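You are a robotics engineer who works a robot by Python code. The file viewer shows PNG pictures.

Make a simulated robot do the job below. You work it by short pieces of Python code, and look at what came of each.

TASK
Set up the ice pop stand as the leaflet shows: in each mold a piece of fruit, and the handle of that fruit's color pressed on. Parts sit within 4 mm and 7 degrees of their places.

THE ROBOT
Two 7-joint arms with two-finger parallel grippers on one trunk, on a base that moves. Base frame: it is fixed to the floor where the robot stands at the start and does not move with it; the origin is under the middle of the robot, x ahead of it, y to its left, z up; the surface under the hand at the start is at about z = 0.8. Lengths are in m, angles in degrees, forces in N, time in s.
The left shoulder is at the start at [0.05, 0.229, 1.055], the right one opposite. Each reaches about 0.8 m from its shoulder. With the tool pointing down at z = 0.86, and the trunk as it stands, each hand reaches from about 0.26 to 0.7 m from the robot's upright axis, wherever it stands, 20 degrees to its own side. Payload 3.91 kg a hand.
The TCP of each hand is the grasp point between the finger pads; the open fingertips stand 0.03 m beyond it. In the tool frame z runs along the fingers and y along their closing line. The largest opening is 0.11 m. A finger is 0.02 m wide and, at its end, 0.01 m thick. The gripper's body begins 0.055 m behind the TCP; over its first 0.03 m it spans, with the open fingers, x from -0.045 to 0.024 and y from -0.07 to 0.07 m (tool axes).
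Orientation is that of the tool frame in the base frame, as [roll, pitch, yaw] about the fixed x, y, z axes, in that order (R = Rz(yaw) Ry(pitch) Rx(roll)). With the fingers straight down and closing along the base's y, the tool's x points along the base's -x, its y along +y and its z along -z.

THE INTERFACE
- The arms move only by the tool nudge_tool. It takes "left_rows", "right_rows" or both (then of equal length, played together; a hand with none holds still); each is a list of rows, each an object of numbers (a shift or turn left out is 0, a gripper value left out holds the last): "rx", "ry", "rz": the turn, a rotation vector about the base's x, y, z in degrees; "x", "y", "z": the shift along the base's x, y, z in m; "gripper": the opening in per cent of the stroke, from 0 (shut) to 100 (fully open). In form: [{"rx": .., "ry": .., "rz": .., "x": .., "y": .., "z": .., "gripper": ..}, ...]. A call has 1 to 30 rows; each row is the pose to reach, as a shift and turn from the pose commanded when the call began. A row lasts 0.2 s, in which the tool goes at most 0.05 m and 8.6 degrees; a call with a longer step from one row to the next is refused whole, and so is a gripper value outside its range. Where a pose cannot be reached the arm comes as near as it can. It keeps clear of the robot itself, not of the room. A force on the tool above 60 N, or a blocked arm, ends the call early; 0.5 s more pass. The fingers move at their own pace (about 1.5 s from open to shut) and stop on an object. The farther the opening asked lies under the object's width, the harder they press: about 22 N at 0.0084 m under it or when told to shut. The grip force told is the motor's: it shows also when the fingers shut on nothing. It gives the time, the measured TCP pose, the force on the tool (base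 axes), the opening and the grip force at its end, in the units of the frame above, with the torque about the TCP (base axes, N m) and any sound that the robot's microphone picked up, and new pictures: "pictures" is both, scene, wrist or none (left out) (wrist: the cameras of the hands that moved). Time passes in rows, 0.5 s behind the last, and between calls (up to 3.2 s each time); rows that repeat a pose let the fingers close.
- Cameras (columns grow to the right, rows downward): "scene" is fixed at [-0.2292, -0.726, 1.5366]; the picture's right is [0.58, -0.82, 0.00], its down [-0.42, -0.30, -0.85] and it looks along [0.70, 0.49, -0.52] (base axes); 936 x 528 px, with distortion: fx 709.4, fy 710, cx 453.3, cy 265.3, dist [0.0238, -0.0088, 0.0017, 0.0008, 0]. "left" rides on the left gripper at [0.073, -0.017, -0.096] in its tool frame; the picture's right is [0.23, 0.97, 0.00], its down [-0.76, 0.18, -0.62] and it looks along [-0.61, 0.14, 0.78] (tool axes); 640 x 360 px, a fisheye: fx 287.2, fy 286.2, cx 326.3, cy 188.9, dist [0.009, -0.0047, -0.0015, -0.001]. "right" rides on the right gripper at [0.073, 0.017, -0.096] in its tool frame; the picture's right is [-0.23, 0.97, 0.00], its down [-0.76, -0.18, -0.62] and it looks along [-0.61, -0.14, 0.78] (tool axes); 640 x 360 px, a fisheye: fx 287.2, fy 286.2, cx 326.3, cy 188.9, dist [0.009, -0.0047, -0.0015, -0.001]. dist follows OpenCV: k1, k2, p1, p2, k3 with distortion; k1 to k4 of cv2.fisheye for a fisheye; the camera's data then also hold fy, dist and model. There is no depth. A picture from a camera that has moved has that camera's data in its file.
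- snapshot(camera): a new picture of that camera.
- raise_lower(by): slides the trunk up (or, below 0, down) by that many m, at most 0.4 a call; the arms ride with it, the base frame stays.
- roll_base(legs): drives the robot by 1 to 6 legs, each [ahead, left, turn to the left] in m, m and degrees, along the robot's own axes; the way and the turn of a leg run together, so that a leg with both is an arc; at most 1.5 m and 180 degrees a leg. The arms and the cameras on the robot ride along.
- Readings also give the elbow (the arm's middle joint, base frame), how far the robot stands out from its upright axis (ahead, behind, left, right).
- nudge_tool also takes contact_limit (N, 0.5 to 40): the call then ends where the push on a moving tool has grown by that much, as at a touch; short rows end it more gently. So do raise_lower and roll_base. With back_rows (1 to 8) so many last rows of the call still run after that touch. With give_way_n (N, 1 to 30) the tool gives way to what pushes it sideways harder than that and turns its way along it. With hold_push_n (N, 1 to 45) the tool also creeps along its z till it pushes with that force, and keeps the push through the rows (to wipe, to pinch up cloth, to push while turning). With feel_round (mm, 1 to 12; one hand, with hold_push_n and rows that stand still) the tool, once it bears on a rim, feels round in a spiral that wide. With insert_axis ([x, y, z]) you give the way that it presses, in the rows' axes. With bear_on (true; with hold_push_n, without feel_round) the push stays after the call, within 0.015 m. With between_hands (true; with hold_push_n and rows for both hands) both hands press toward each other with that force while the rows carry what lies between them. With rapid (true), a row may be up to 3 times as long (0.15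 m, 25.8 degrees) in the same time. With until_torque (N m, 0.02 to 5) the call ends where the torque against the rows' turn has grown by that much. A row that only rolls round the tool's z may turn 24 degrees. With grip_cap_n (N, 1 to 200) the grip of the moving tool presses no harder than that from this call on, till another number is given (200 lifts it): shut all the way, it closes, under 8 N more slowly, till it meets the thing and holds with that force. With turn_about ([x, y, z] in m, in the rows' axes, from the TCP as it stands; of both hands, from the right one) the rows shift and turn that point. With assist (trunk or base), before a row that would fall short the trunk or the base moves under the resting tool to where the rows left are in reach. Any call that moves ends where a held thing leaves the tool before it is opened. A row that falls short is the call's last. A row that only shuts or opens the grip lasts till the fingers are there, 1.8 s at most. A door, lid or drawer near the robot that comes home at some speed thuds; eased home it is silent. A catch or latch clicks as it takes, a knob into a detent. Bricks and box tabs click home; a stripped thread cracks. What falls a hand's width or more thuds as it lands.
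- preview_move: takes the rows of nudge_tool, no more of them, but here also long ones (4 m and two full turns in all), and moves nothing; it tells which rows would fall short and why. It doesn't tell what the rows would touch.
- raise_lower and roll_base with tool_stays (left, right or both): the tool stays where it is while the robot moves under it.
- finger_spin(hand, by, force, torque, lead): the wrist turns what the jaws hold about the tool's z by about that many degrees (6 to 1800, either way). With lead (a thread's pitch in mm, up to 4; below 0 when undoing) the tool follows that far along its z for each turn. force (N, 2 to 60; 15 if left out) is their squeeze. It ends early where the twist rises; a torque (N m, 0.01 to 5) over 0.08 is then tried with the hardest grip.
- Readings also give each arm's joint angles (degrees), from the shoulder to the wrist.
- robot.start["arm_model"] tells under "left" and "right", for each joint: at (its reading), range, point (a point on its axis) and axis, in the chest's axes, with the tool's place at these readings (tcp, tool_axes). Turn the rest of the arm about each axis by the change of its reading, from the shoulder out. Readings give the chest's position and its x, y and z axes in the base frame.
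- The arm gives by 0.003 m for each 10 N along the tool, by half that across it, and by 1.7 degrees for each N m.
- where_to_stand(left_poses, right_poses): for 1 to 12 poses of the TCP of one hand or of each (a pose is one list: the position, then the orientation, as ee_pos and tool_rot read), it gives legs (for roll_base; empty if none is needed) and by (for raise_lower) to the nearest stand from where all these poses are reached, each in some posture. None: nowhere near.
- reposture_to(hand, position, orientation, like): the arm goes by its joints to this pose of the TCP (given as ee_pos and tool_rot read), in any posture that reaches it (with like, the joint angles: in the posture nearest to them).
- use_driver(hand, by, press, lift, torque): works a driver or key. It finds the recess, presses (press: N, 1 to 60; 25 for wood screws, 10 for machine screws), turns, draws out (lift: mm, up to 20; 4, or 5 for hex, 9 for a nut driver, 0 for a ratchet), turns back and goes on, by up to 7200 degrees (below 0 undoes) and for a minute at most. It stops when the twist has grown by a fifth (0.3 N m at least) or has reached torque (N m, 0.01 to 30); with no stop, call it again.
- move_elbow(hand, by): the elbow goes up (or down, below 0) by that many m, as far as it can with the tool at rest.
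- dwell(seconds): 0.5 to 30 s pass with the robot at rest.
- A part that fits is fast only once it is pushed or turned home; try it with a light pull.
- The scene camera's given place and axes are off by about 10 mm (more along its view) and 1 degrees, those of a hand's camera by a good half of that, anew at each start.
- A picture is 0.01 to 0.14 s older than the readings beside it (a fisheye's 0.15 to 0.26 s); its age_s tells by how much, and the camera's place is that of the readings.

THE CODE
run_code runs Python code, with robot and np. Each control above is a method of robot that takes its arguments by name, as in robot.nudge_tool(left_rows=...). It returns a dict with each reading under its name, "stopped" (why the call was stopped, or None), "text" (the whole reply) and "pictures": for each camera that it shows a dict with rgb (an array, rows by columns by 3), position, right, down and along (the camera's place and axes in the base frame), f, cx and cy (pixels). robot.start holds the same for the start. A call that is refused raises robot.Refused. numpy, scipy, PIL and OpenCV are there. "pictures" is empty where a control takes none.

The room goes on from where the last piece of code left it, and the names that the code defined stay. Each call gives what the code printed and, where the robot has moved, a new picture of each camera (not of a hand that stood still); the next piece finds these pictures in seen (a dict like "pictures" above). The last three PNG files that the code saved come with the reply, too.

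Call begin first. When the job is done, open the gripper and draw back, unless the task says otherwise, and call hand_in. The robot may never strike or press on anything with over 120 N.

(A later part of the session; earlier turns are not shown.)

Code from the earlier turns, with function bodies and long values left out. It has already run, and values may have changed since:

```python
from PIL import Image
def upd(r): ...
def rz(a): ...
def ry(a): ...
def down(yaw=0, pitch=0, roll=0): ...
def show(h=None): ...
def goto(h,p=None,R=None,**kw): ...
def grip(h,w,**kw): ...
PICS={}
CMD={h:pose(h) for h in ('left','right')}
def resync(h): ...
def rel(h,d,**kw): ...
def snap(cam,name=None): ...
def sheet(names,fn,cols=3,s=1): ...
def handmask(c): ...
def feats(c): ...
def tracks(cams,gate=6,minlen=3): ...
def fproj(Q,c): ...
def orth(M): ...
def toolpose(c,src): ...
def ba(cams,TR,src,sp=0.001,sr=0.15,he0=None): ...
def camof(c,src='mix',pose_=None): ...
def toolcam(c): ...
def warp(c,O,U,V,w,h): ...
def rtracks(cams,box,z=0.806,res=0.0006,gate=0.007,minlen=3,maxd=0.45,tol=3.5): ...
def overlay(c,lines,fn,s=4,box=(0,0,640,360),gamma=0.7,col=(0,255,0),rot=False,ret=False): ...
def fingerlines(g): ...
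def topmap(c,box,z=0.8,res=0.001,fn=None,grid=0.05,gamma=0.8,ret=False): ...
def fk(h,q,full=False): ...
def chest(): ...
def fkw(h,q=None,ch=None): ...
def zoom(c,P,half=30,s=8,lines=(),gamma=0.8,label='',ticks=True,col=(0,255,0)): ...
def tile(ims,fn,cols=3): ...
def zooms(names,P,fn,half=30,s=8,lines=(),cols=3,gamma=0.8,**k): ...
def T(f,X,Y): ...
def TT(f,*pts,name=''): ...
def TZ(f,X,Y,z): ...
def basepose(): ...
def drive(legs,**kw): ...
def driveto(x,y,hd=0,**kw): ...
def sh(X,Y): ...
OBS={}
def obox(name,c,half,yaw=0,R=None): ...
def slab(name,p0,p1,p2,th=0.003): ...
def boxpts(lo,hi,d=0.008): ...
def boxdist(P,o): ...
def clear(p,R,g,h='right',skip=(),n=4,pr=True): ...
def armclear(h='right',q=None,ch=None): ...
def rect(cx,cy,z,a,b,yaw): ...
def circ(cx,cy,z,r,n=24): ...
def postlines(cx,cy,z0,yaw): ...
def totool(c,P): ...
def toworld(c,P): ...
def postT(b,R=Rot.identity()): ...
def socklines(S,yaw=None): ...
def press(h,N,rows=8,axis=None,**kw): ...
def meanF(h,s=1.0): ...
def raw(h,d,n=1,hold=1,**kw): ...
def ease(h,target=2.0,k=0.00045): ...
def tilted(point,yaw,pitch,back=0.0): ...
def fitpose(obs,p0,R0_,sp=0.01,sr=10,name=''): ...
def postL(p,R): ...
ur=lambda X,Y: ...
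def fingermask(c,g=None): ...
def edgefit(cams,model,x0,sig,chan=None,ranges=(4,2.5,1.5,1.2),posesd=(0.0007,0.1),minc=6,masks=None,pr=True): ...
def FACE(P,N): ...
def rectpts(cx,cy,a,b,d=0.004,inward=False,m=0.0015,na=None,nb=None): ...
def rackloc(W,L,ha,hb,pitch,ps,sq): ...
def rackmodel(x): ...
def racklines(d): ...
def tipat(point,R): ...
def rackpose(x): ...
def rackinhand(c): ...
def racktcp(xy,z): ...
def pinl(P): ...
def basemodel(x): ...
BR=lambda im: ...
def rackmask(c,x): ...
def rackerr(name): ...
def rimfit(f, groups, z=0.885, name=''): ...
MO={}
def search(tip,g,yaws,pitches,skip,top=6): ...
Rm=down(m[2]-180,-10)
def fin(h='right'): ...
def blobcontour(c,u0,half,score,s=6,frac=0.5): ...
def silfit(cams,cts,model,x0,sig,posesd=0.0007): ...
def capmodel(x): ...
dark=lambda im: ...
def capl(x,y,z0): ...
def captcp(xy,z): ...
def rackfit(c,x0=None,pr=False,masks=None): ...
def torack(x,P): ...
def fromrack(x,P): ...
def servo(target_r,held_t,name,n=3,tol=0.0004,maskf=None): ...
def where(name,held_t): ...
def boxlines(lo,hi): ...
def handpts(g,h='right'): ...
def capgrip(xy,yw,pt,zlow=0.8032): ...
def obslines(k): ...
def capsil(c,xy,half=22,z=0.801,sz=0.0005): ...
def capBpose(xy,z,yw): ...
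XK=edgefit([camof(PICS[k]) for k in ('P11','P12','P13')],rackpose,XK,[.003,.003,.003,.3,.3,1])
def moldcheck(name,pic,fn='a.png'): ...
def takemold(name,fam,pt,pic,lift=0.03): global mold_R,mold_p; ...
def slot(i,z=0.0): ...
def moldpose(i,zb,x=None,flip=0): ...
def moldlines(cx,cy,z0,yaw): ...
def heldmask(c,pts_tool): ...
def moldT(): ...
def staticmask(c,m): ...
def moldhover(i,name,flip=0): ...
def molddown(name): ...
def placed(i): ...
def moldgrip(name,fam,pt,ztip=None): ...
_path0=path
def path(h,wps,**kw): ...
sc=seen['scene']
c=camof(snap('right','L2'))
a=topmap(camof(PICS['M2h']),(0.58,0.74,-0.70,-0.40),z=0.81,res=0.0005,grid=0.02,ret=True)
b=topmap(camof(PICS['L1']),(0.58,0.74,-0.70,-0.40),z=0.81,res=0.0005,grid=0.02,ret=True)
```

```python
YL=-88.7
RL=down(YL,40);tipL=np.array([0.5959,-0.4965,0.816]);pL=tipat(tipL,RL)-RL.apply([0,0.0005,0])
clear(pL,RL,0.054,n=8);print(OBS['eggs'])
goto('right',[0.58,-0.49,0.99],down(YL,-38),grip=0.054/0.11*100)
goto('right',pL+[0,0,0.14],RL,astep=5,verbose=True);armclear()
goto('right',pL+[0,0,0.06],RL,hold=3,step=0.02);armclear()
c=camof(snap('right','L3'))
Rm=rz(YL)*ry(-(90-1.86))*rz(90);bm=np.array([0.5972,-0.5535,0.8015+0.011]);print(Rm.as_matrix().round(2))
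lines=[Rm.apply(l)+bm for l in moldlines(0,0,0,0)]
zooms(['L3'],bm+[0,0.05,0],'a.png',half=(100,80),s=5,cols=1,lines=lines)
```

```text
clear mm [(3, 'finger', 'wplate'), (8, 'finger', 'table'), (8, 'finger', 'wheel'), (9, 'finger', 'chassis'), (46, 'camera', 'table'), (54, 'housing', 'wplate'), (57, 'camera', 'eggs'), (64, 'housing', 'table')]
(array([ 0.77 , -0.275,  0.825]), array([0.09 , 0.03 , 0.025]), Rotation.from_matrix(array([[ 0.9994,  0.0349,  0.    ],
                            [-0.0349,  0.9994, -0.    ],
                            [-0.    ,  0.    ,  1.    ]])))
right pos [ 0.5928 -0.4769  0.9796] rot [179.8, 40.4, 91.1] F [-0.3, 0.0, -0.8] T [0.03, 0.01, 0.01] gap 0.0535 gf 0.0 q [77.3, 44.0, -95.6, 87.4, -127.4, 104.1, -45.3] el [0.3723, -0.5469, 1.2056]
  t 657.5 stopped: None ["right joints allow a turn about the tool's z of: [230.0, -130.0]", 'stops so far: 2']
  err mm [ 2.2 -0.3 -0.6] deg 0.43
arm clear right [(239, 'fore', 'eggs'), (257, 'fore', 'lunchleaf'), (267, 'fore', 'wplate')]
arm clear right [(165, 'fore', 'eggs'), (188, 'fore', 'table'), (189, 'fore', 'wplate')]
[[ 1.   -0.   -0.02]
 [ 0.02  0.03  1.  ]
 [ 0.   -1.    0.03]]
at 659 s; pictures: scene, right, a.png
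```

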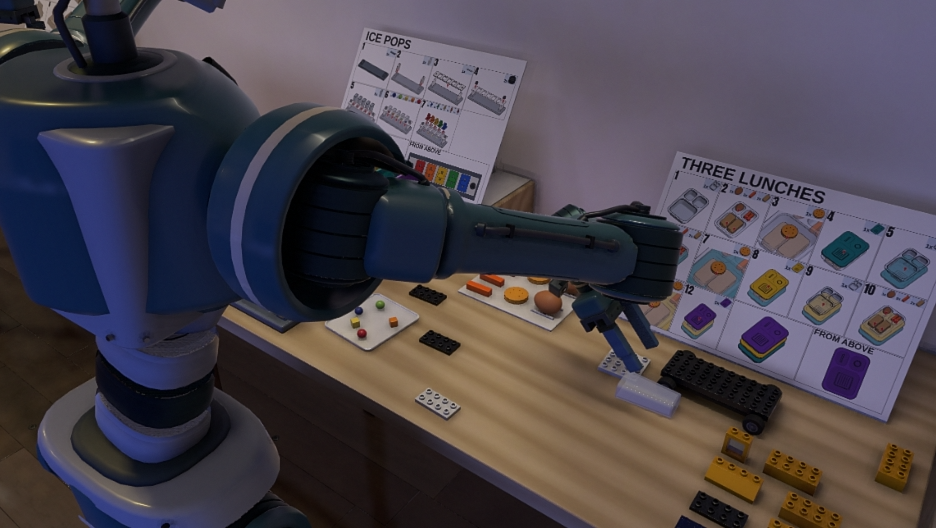

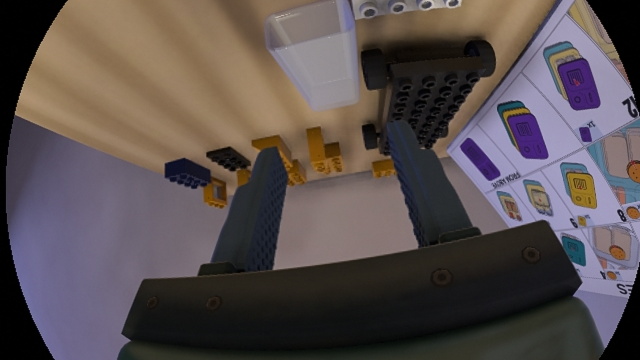

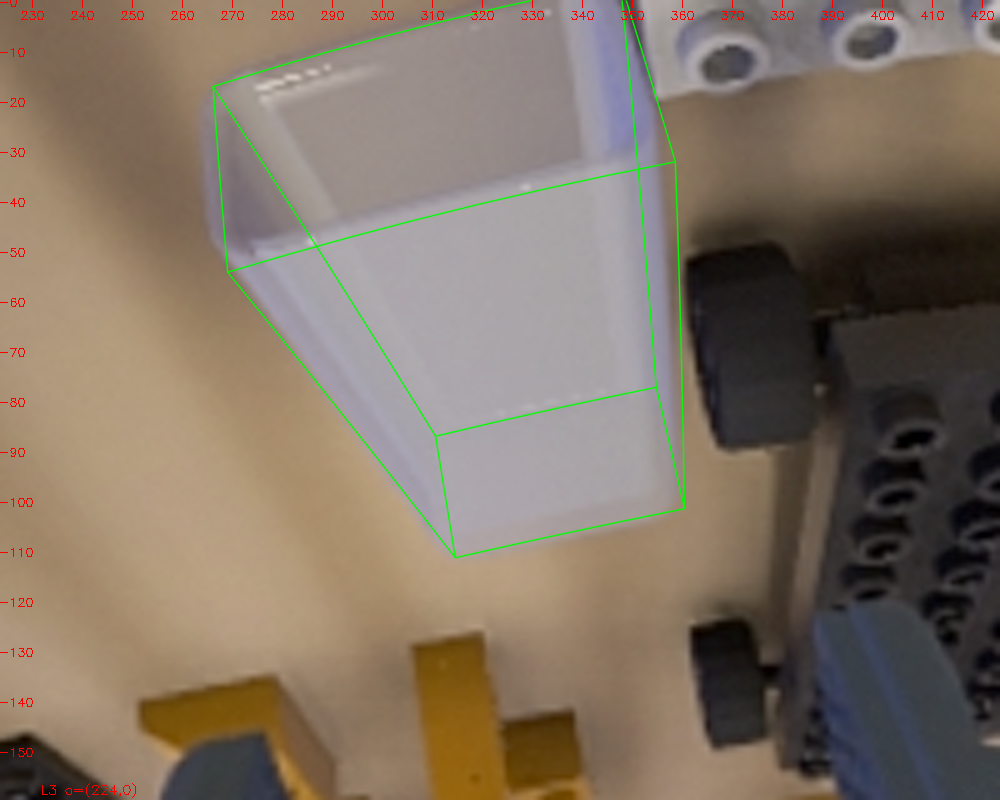

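```python
tipL=np.array([0.5955,-0.4982,0.8138]);pL=tipat(tipL,RL)-RL.apply([0,0.0005,0]);clear(pL,RL,0.054,n=5)
off=c['P']-PICS['L3']['cp'];print(off);pL=pL-0.8*off
goto('right',pL+[0,0,0.028],RL,step=0.012)
r=goto('right',pL,RL,step=0.004,contact_limit=2.5,hold=1)
snap('right','L4')
if not r['stopped']:
    grip('right',0.0,grip_cap_n=18);upd(robot.dwell(seconds=0.5))
    c=camof(snap('right','L5'))
    mold_p=totool(c,bm);mold_R=c['R'].inv()*Rm;print(mold_p)
    rel('right',(-0.002,0,0.025),step=0.005,hold=2);show('right')
    c=camof(snap('right','L6'))
    zooms(['L5','L6'],(335,140),'a.png',half=(100,90),s=3,cols=2)
    zooms(['L6'],(335,140),'b.png',half=(100,90),s=5,cols=1,lines=[toworld(c,l) for l in moldT()])
```

```text
clear mm [(3, 'finger', 'wplate'), (5, 'finger', 'table'), (7, 'finger', 'wheel'), (8, 'finger', 'chassis'), (44, 'camera', 'table')]
[-0.0015  0.0006  0.001 ]
right pos [ 0.596  -0.4791  0.8364] rot [179.8, 40.2, 91.1] F [-0.8, -0.5, -0.6] T [0.01, 0.05, 0.01] gap 0.0442 gf 17.6 q [63.8, 34.3, -99.9, 67.8, -133.1, 87.6, -42.5] el [0.3806, -0.5034, 1.1355]
  t 662.7 stopped: None ["right joints allow a turn about the tool's z of: [230.0, -140.0]", 'stops so far: 2']
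[-0.041   0.0006  0.0666]
right pos [ 0.5939 -0.4798  0.861 ] rot [179.8, 40.2, 91.1] F [-0.7, 0.2, 0.6] T [-0.01, 0.03, -0.03] gap 0.0442 gf 17.8 q [66.1, 36.8, -99.4, 72.7, -132.4, 90.6, -42.4] el [0.3797, -0.5152, 1.1471]
  t 665.0 stopped: None ["right joints allow a turn about the tool's z of: [230.0, -140.0]", 'stops so far: 2']
at 665 s; pictures: scene, right, a.png, b.png
```

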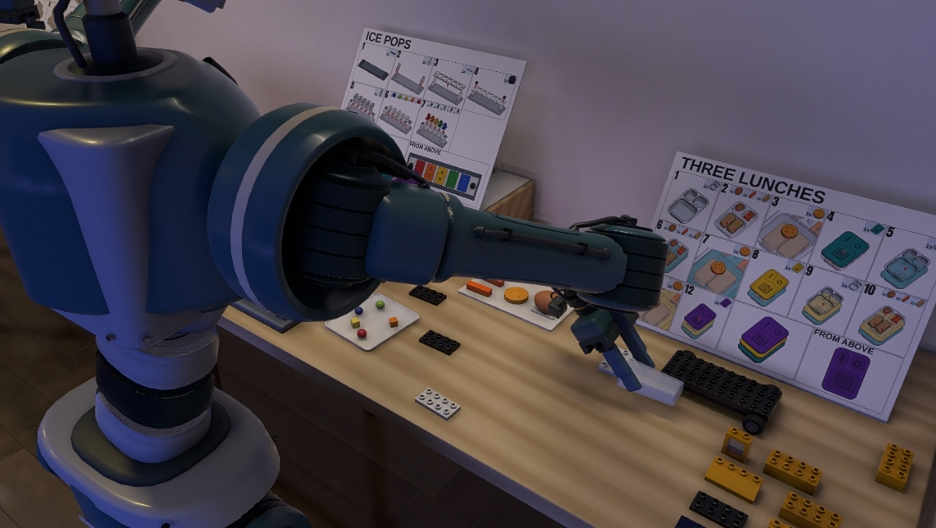

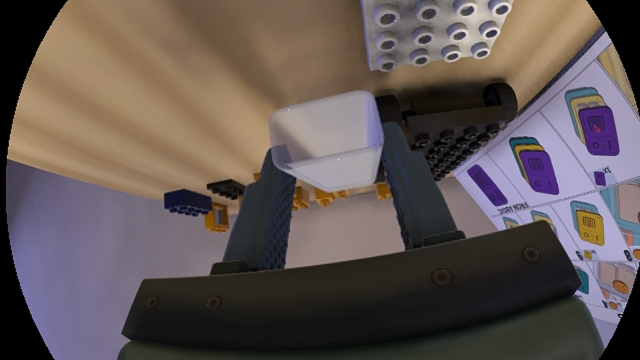

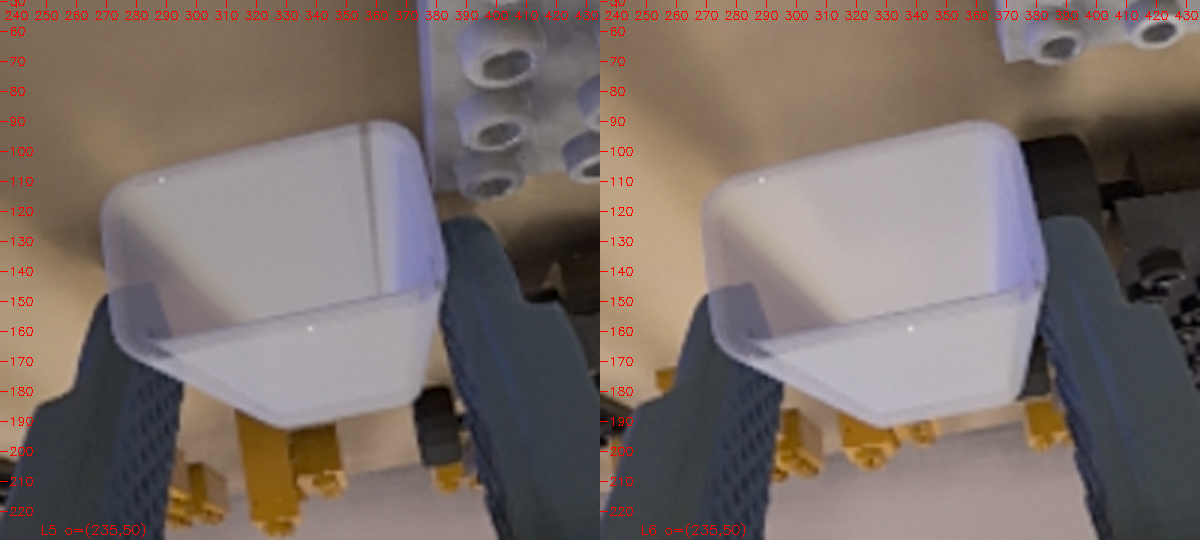

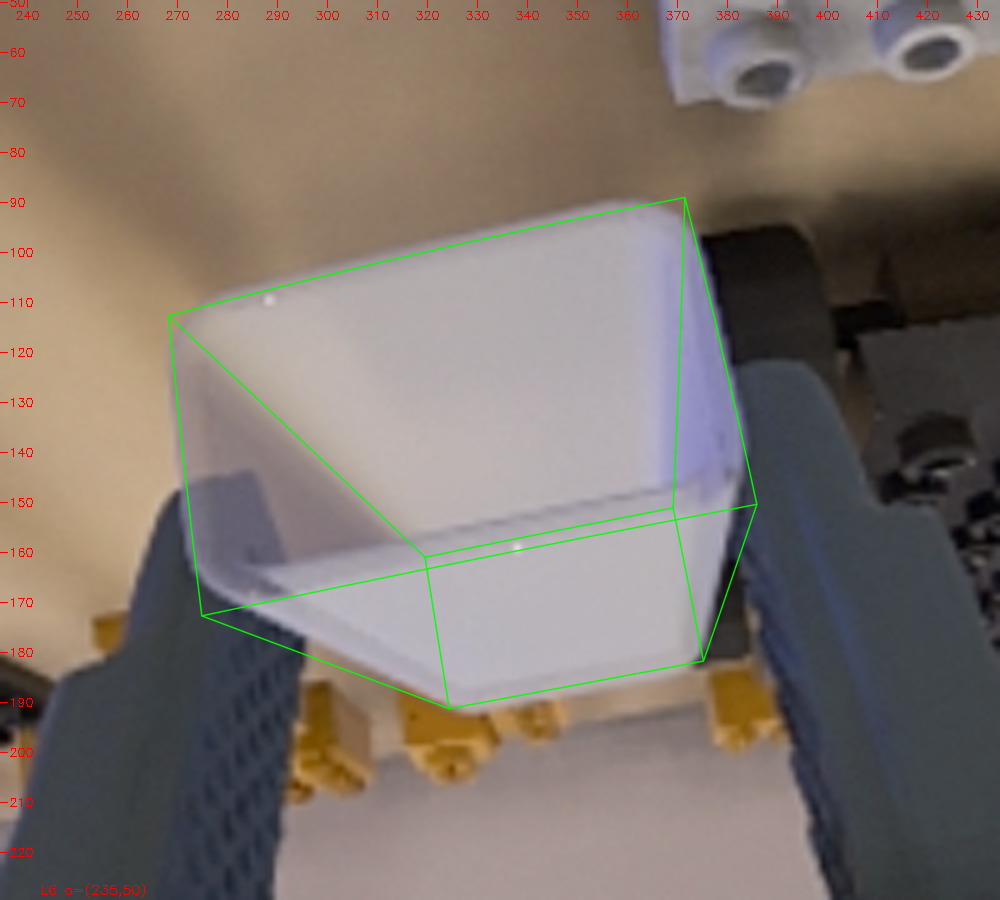

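```python
def moldat(b,Rw): R=Rw*mold_R.inv();return np.array(b)-R.apply(mold_p),R
wps=[]
p,R=CMD['right'];wps.append((p+[-0.07,0.0,0.005],R))
for a in (75,60,45,30,15,0):
    Rw=rz(YL)*ry(-a)*rz(90);wps.append(moldat([0.52,-0.42-0.12*a/90,0.8015+0.03+0.012*np.sin(np.radians(a))],Rw))
for p,R in wps[::2]: print(p);clear(p,R,0.044,n=2)
path('right',wps,step=0.01,astep=3.5,hold=2,verbose=True);armclear()
c=camof(snap('right','L7'))
zooms(['L7'],(335,140),'b.png',half=(100,90),s=5,cols=1,lines=[toworld(c,l) for l in moldT()])
```

```text
[ 0.5238 -0.4794  0.866 ]
clear mm [(35, 'finger', 'table'), (65, 'finger', 'wheel')]
[ 0.5183 -0.4459  0.8984]
clear mm [(65, 'finger', 'table'), (86, 'finger', 'wplate')]
[ 0.5191 -0.4414  0.9135]
clear mm [(80, 'finger', 'table'), (96, 'finger', 'wplate')]
[ 0.52   -0.4419  0.9067]
clear mm [(77, 'finger', 'table'), (93, 'finger', 'wplate')]
right pos [ 0.5198 -0.4426  0.9074] rot [179.6, -47.7, 91.1] F [0.2, -0.6, -0.3] T [-0.02, 0.0, -0.02] gap 0.0442 gf 16.9 q [46.6, 66.2, -71.8, 78.1, -49.5, 65.1, -102.0] el [0.2526, -0.6232, 1.1685]
  t 673.3 stopped: None ["right joints allow a turn about the tool's z of: [300.0, -70.0]", 'stops so far: 2']
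  err mm [ 0.2  0.7 -0.7] deg 0.52
arm clear right [(175, 'fore', 'chassis'), (179, 'fore', 'table'), (179, 'fore', 'wheel')]
at 673 s; pictures: scene, right, b.png
```

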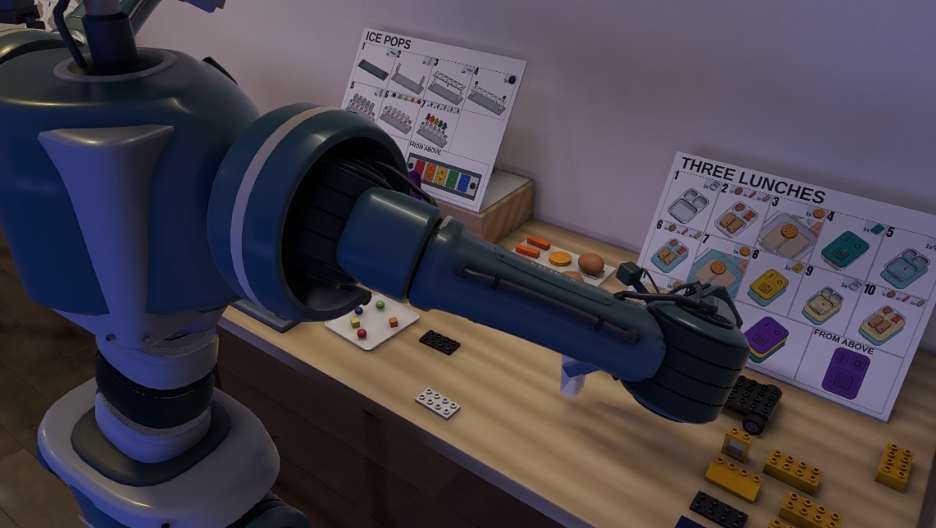

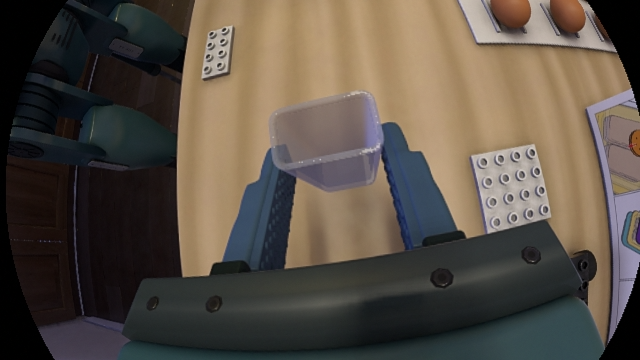

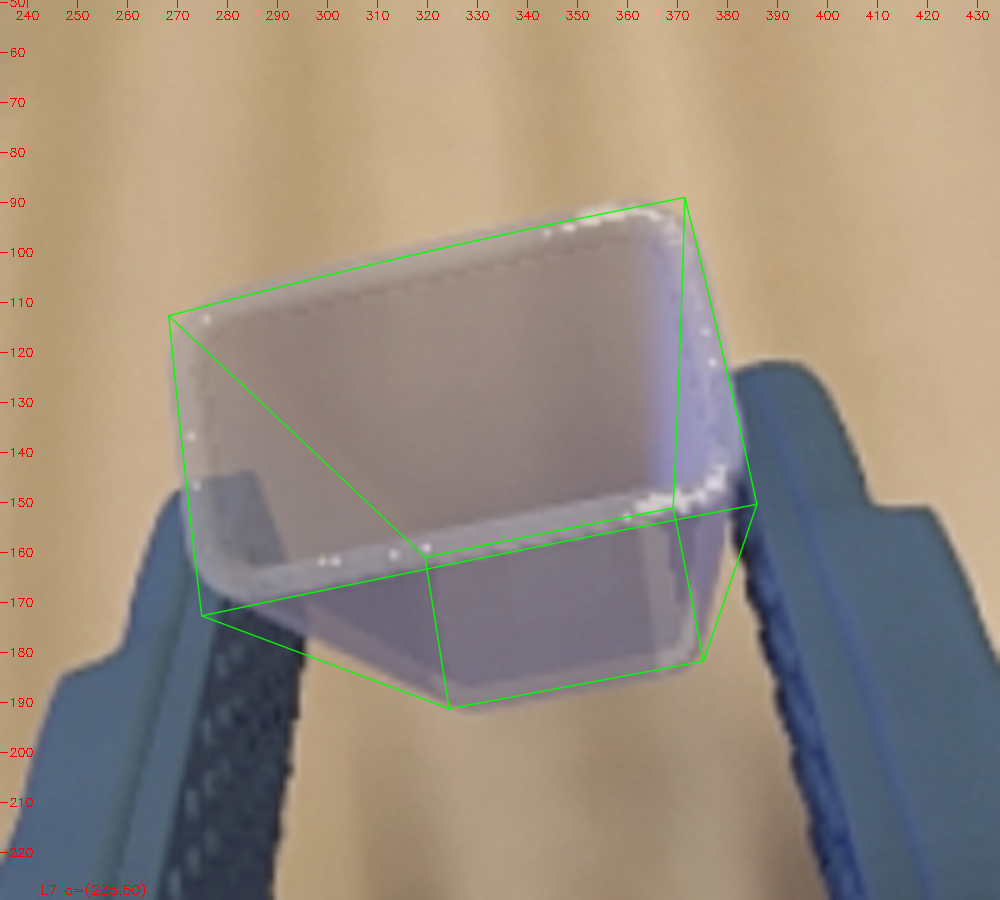

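```python
rel('right',(0,0,-0.018),step=0.006)
r=rel('right',(0,0,-0.018),step=0.002,contact_limit=2.5)
c=camof(snap('right','L8'));b=toworld(c,mold_p);print('bottom',b)
assert r['stopped'] and b[2]<0.806
grip('right',0.06)
MO['M2']=np.r_[b[:2],YL+90];obox('M2',(*b[:2],0.843),(0.0228,0.0138,0.0425),YL+90)
rel('right',(0,-0.005,0.04),step=0.01)
p,R=moldgrip('M2',-90,-38)
goto('right',p+[0,0,0.05],R,hold=3)
snap('right','M2h2');moldcheck('M2','M2h2')
```

```text
right pos [ 0.5186 -0.4408  0.8762] rot [179.7, -47.7, 91.1] F [0.8, 0.1, 0.5] T [0.02, 0.02, -0.01] gap 0.0442 gf 17.3 q [46.1, 63.3, -75.1, 73.7, -47.8, 63.3, -106.2] el [0.259, -0.6134, 1.1547]
  t 676.6 stopped: stopped in row 9 (right hand): the force on the tool changed by as much as was asked; the commanded pose now lies on the row's line, as far along as the tool got ["right joints allow a turn about the tool's z of: [290.0, -70.0]", 'stops so far: 2', "stopped in row 9 (right hand): the force on the tool changed by as much as was asked; the commanded pose now lies on the row's line, as far along as the tool got"]
  err mm [ 1.4 -1.1 -5.5] deg 0.43
bottom [ 0.5193 -0.4193  0.8008]
right pos [ 0.5185 -0.4407  0.8761] rot [179.7, -47.6, 91.0] F [-0.8, 0.2, 0.1] T [-0.01, -0.01, 0.01] gap 0.0602 gf 0.0 q [46.1, 63.3, -75.1, 73.7, -47.8, 63.3, -106.2] el [0.259, -0.6134, 1.1547]
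  t 677.5 stopped: None ["right joints allow a turn about the tool's z of: [290.0, -70.0]", 'stops so far: 2']
at 680 s; pictures: scene, right, a.png
```

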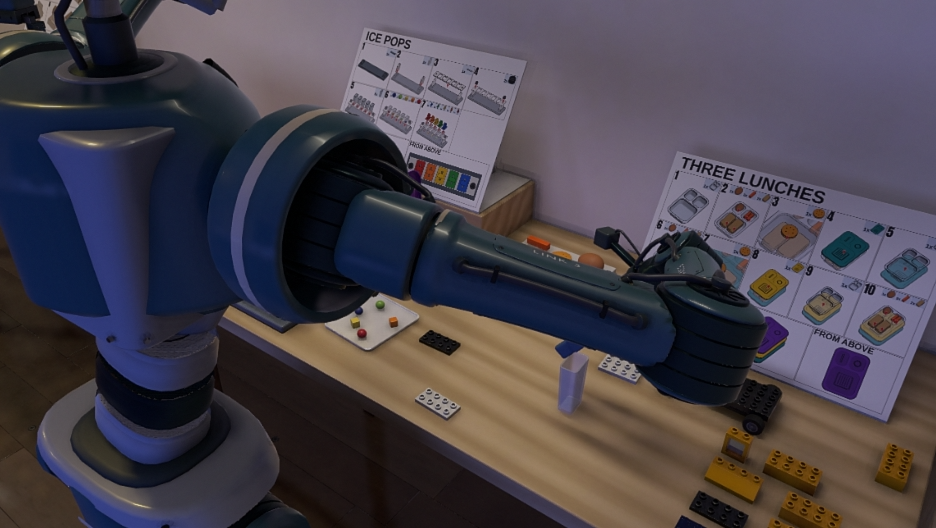

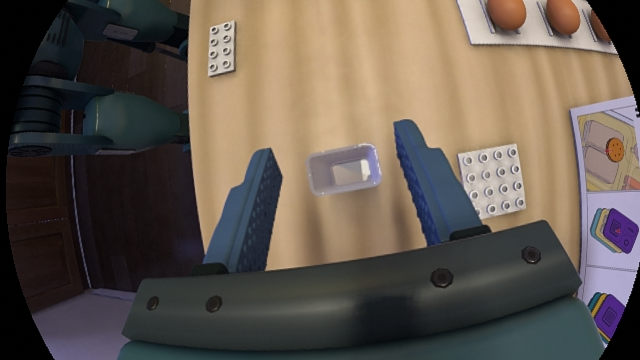

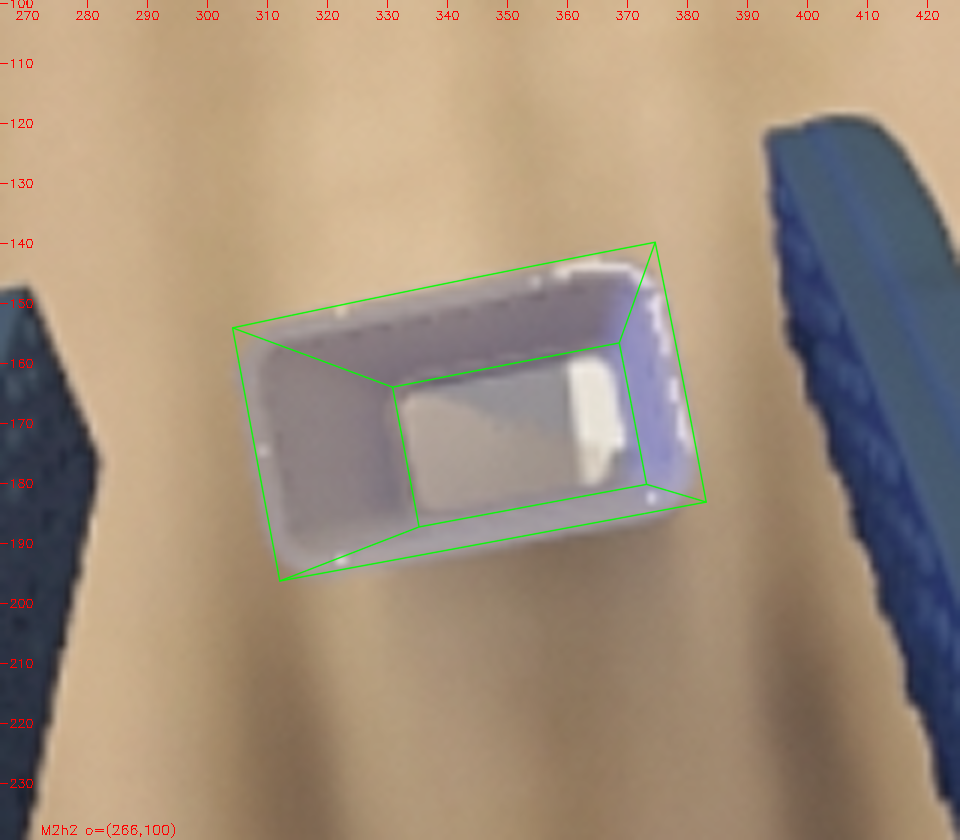

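```python
c=camof(PICS['M2h2']);off=c['P']-PICS['M2h2']['cp']
p,R=moldgrip('M2',-90,-38,ztip=0.869);p=p-off*0.8
goto('right',p+[0,0,0.03],R,step=0.012)
r=goto('right',p,R,step=0.005,contact_limit=2.5,hold=1);assert not r['stopped']
grip('right',0.0,grip_cap_n=19);upd(robot.dwell(seconds=0.5))
c=camof(snap('right','M2g2'));m=MO['M2']
mold_p=totool(c,np.r_[m[:2],0.8015]);mold_R=c['R'].inv()*rz(m[2]);print(mold_p)
rel('right',(0,0,0.02),step=0.005,hold=8);del OBS['M2']
c=camof(snap('right','M2l2'));show('right')
zooms(['M2l2'],(330,150),'a.png',half=(85,85),s=5,cols=1,lines=[toworld(c,l) for l in moldT()])
p2,R2=moldpose(-2,0.816);clear(p2,R2,0.058,skip=('table',))
```

```text
right pos [ 0.5195 -0.4274  0.8907] rot [-179.8, -37.9, 91.2] F [0.0, 0.5, 0.0] T [0.0, 0.0, -0.03] gap 0.0456 gf 17.2 q [50.8, 65.7, -76.8, 84.6, -62.0, 59.6, -90.4] el [0.2598, -0.621, 1.1687]
  t 684.0 stopped: None ["right joints allow a turn about the tool's z of: [270.0, -80.0]", 'stops so far: 2']
[-0.0485  0.0004  0.0754]
right pos [ 0.519  -0.4269  0.912 ] rot [-179.8, -37.9, 91.2] F [0.5, -0.1, -0.1] T [-0.03, -0.02, 0.02] gap 0.0456 gf 17.4 q [52.2, 67.5, -76.0, 87.3, -62.2, 61.0, -88.2] el [0.2569, -0.6273, 1.1775]
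  t 687.0 stopped: None ["right joints allow a turn about the tool's z of: [270.0, -80.0]", 'stops so far: 2']
clear mm [(4, 'finger', 'rack'), (15, 'finger', 'm-1'), (16, 'finger', 'postR'), (49, 'housing', 'postR')]
at 687 s; pictures: scene, right, a.png
```

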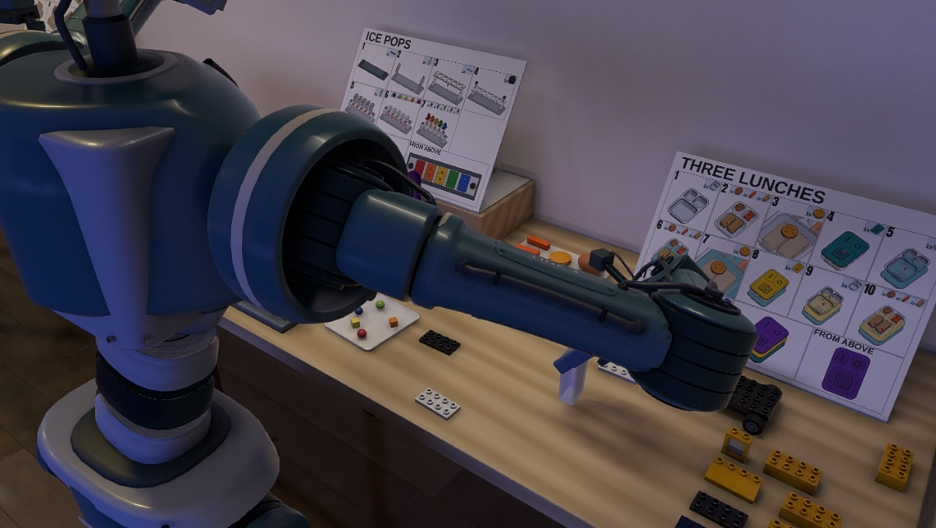

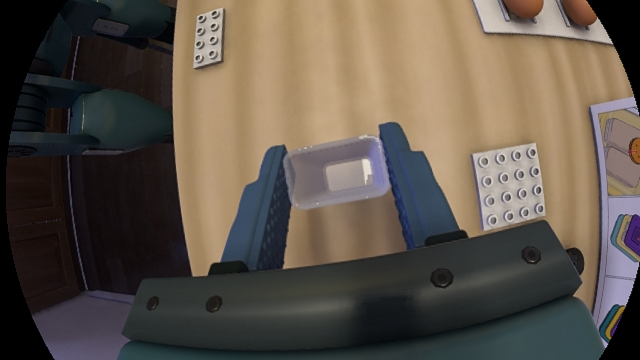

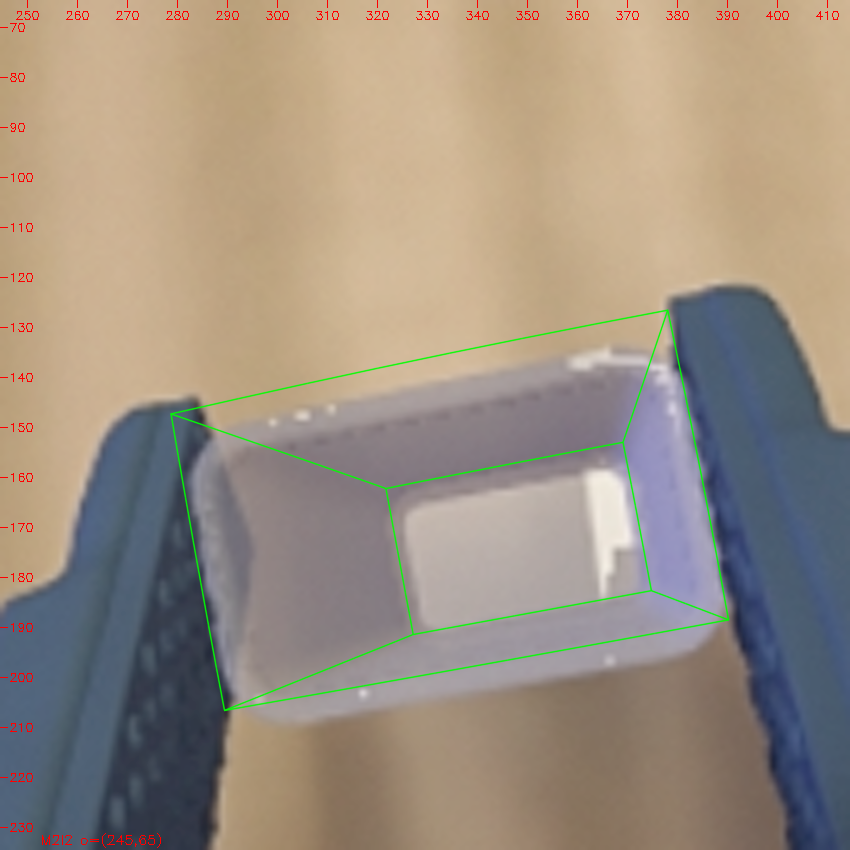

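```python
mold_p=mold_p+c['R'].inv().apply([0.0005,-0.0024,0]);print(mold_p)
zooms(['M2g2','M2l2'],(335,170),'b.png',half=(70,55),s=4,cols=2)
_,R=moldpose(-2,0.93)
goto('right',[0.50,-0.36,0.93],R,step=0.01)
goto('right',[0.49,-0.33,1.02],R,step=0.01,hold=1)
def held(g0,tol=0.004):
    r=upd(robot.dwell(seconds=0.5));g=snap('right','_t');g=camof(g)['gap'];print('gap',g)
    if abs(g-g0)>tol: raise RuntimeError('lost')
held(0.0456)
driveto(0.045,-0.12,0.9);driveto(0.045,0.295,0.9);held(0.0456)
p,R=moldpose(-2,0.915)
goto('right',p,R,step=0.012)
moldhover(-2,'M2s')
```

```text
[-0.0504  0.0009  0.074 ]
gap 0.0456
base [ 0.046  -0.1214  0.7   ] out [0.456, 0.295, 0.69, 0.581] chest [0.046, -0.1204, 1.2571] stopped None ['stops so far: 2']
base [0.0468 0.286  1.    ] out [0.456, 0.295, 0.691, 0.58] chest [0.0441, 0.2873, 1.2568] stopped None ['stops so far: 2']
gap 0.0456
n [37] med px 0.099 x [ 0.4405  0.2047  0.8715 -0.0281 -0.1604 -2.2298]
need [-0.5 -1.2 -8.9]
n [29] med px 0.114 x [ 0.4412  0.2058  0.8716 -0.0279 -0.1602 -2.187 ]
need [-0.1  0.7 -0.4]
arm clear right [(146, 'fore', 'lidP'), (149, 'fore', 'lids'), (194, 'fore', 'postR')]
at 701 s; pictures: scene, right, left, b.png, a.png
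```

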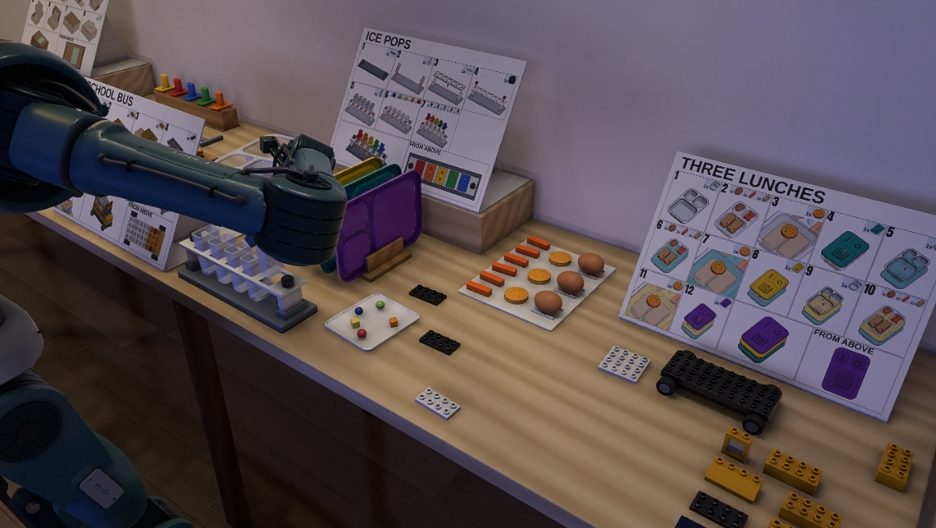

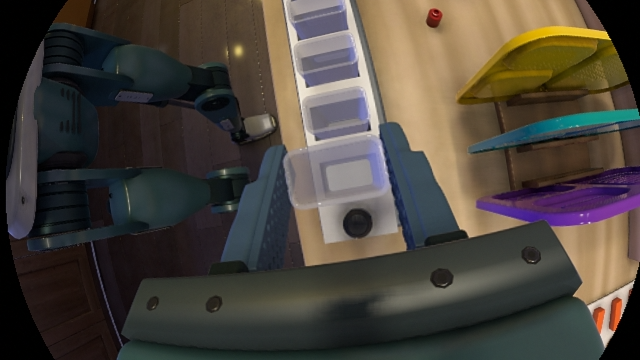

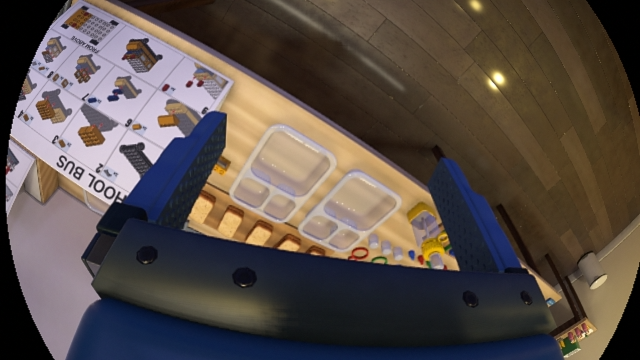

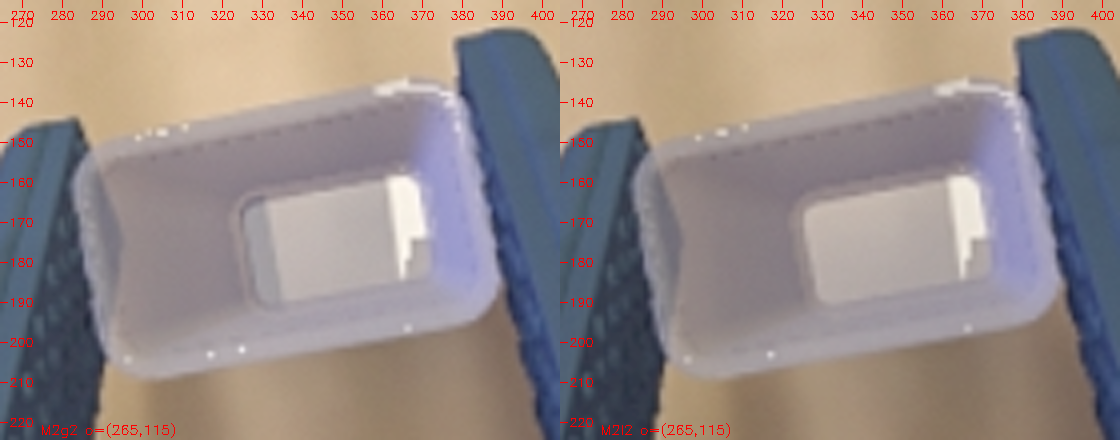

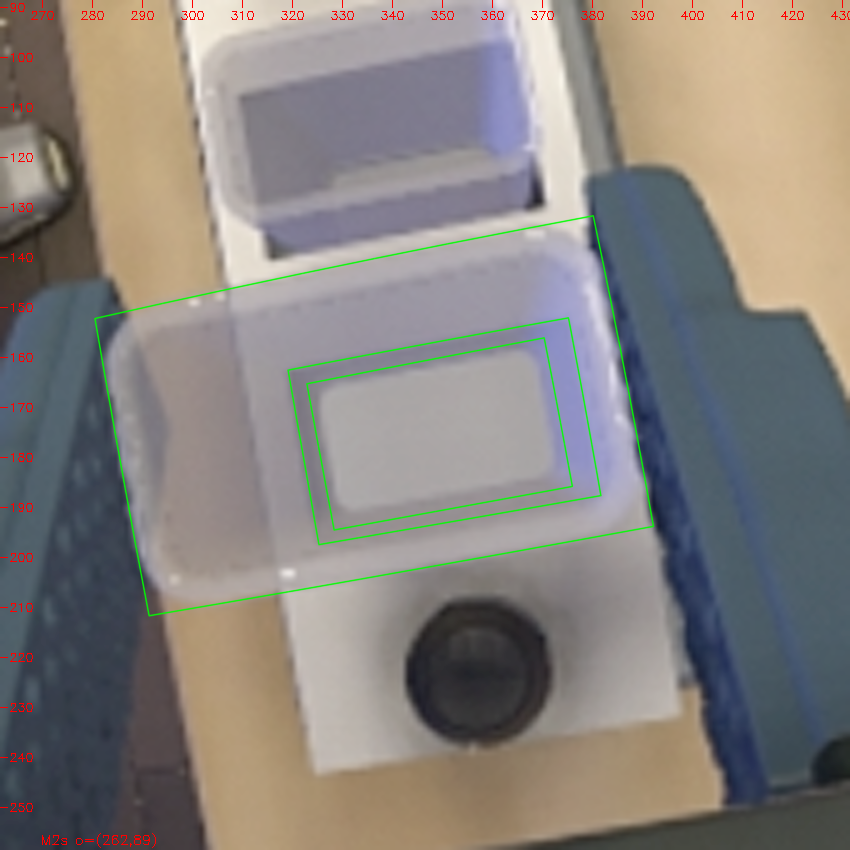

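```python
c=molddown('M2d')
b=toworld(c,mold_p)
if b[2]<0.8195:
    grip('right',0.058); rel('right',(0,-0.01,0.05)); placed(-2)
    goto('right',[0.438,0.17,1.04],hold=3)
    c=camof(snap('right','allm'))
    L=[]
    for i in range(-2,3):
        xy=fromrack(XK,slot(i))[:2]; L+=moldlines(*xy,0.816,XK[5])[1:2]
    zooms(['allm'],fromrack(XK,slot(0,0.02)),'a.png',half=(70,110),s=5,cols=1,lines=L)
```

```text
right pos [0.4362 0.1061 0.9055] rot [-180.0, -38.2, 88.2] F [0.7, -0.1, 0.5] T [-0.01, 0.0, -0.02] gap 0.0456 gf 17.6 q [49.3, 62.9, -78.1, 106.7, -81.0, 46.7, -59.3] el [0.2253, -0.2056, 1.1526]
  t 706.6 stopped: stopped in row 10 (right hand): the force on the tool changed by as much as was asked; the commanded pose now lies on the row's line, as far along as the tool got ["right joints allow a turn about the tool's z of: [230.0, -110.0]", 'stops so far: 2', "stopped in row 10 (right hand): the force on the tool changed by as much as was asked; the commanded pose now lies on the row's line, as far along as the tool got"]
  err mm [ 0.   2.  -7.1] deg 0.45
right pos [0.4362 0.1061 0.9055] rot [-180.0, -38.2, 88.2] F [0.7, -0.1, 0.5] T [-0.01, 0.0, -0.02] gap 0.0456 gf 17.6 q [49.3, 62.9, -78.1, 106.7, -81.0, 46.7, -59.3] el [0.2253, -0.2056, 1.1526]
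  t 706.6 stopped: stopped in row 10 (right hand): the force on the tool changed by as much as was asked; the commanded pose now lies on the row's line, as far along as the tool got ["right joints allow a turn about the tool's z of: [230.0, -110.0]", 'stops so far: 2', "stopped in row 10 (right hand): the force on the tool changed by as much as was asked; the commanded pose now lies on the row's line, as far along as the tool got"]
bottom [0.4372 0.1132 0.8164] in rack [-0.0004 -0.093  -0.0552]
right pos [0.4362 0.1061 0.9054] rot [-180.0, -38.2, 88.2] F [-0.6, -0.2, -0.4] T [0.02, 0.02, -0.03] gap 0.0585 gf 0.0 q [49.3, 62.9, -78.1, 106.7, -81.1, 46.7, -59.3] el [0.2253, -0.2056, 1.1526]
  t 707.3 stopped: None ["right joints allow a turn about the tool's z of: [230.0, -110.0]", 'stops so far: 2']
at 710 s; pictures: scene, right, a.png
```

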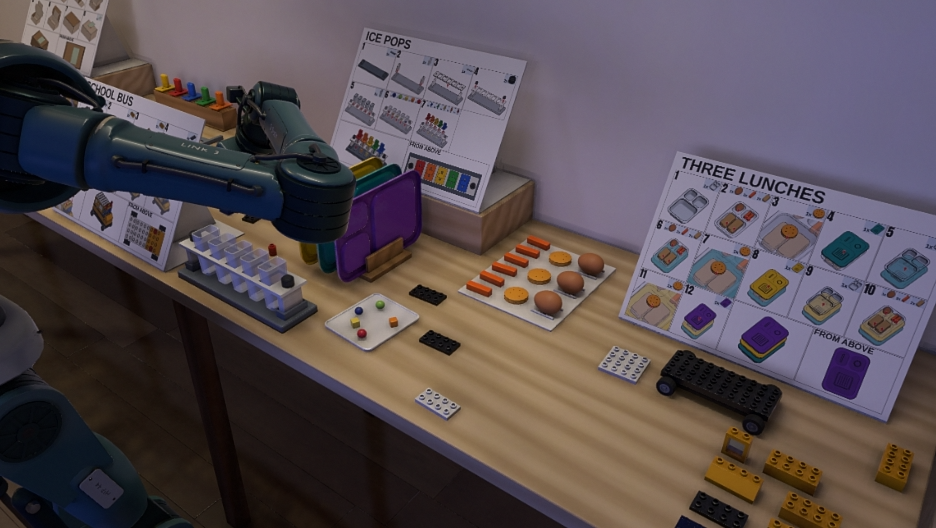

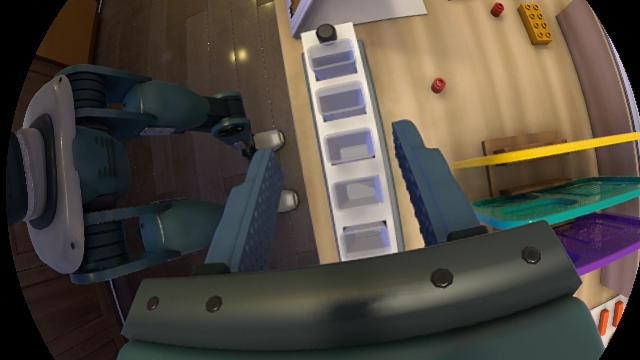

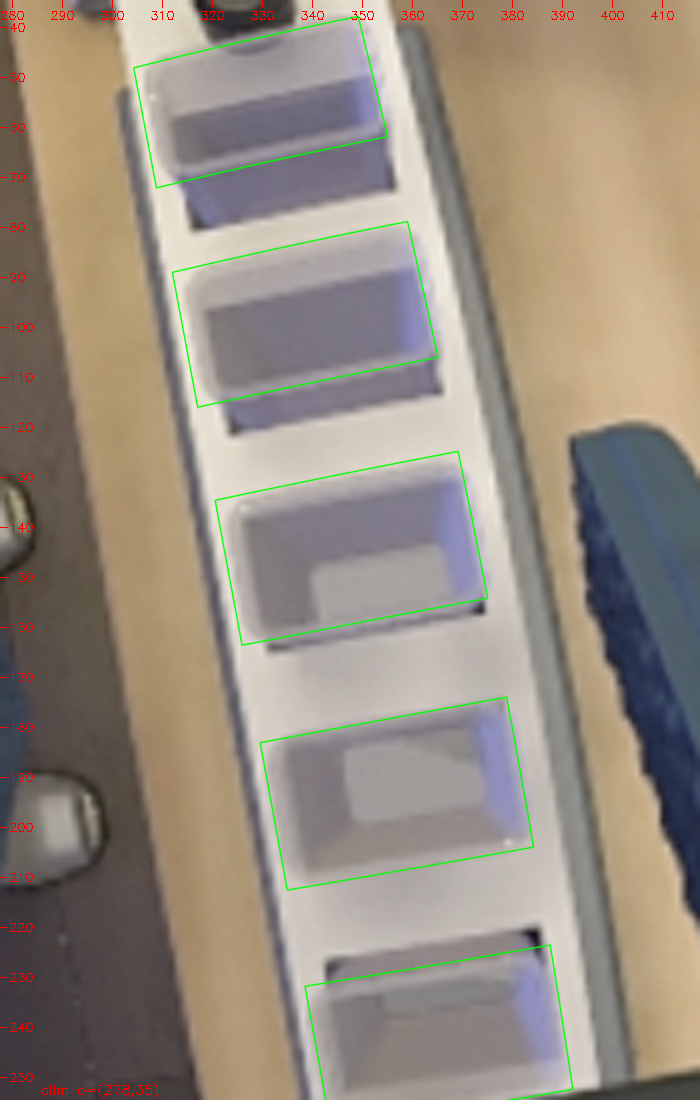

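```python
goto('right',[0.44,0.07,1.04],grip=100)
driveto(0.06,0.14,0.9)
goto('right',[0.495,-0.055,0.93],down(-90,-38),hold=3)
c=camof(snap('right','F1'))
goto('right',[0.50,-0.075,0.90],down(-90,-15),hold=3);clear(*CMD['right'],0.11)
c2=camof(snap('right','F2'))
topmap(c,(0.43,0.59,-0.125,0.035),z=0.812,res=0.00016,fn='a.png',grid=0.01)
topmap(c2,(0.43,0.59,-0.125,0.035),z=0.812,res=0.00016,fn='b.png',grid=0.01)
```

```text
base [0.0567 0.1426 1.6   ] out [0.464, 0.295, 0.69, 0.587] chest [0.0575, 0.1428, 1.2559] stopped None ['stops so far: 2']
clear mm [(66, 'finger', 'table'), (78, 'camera', 'lidP'), (86, 'camera', 'lids'), (118, 'finger', 'lidP')]
at 716 s; pictures: scene, right, left, a.png, b.png
```

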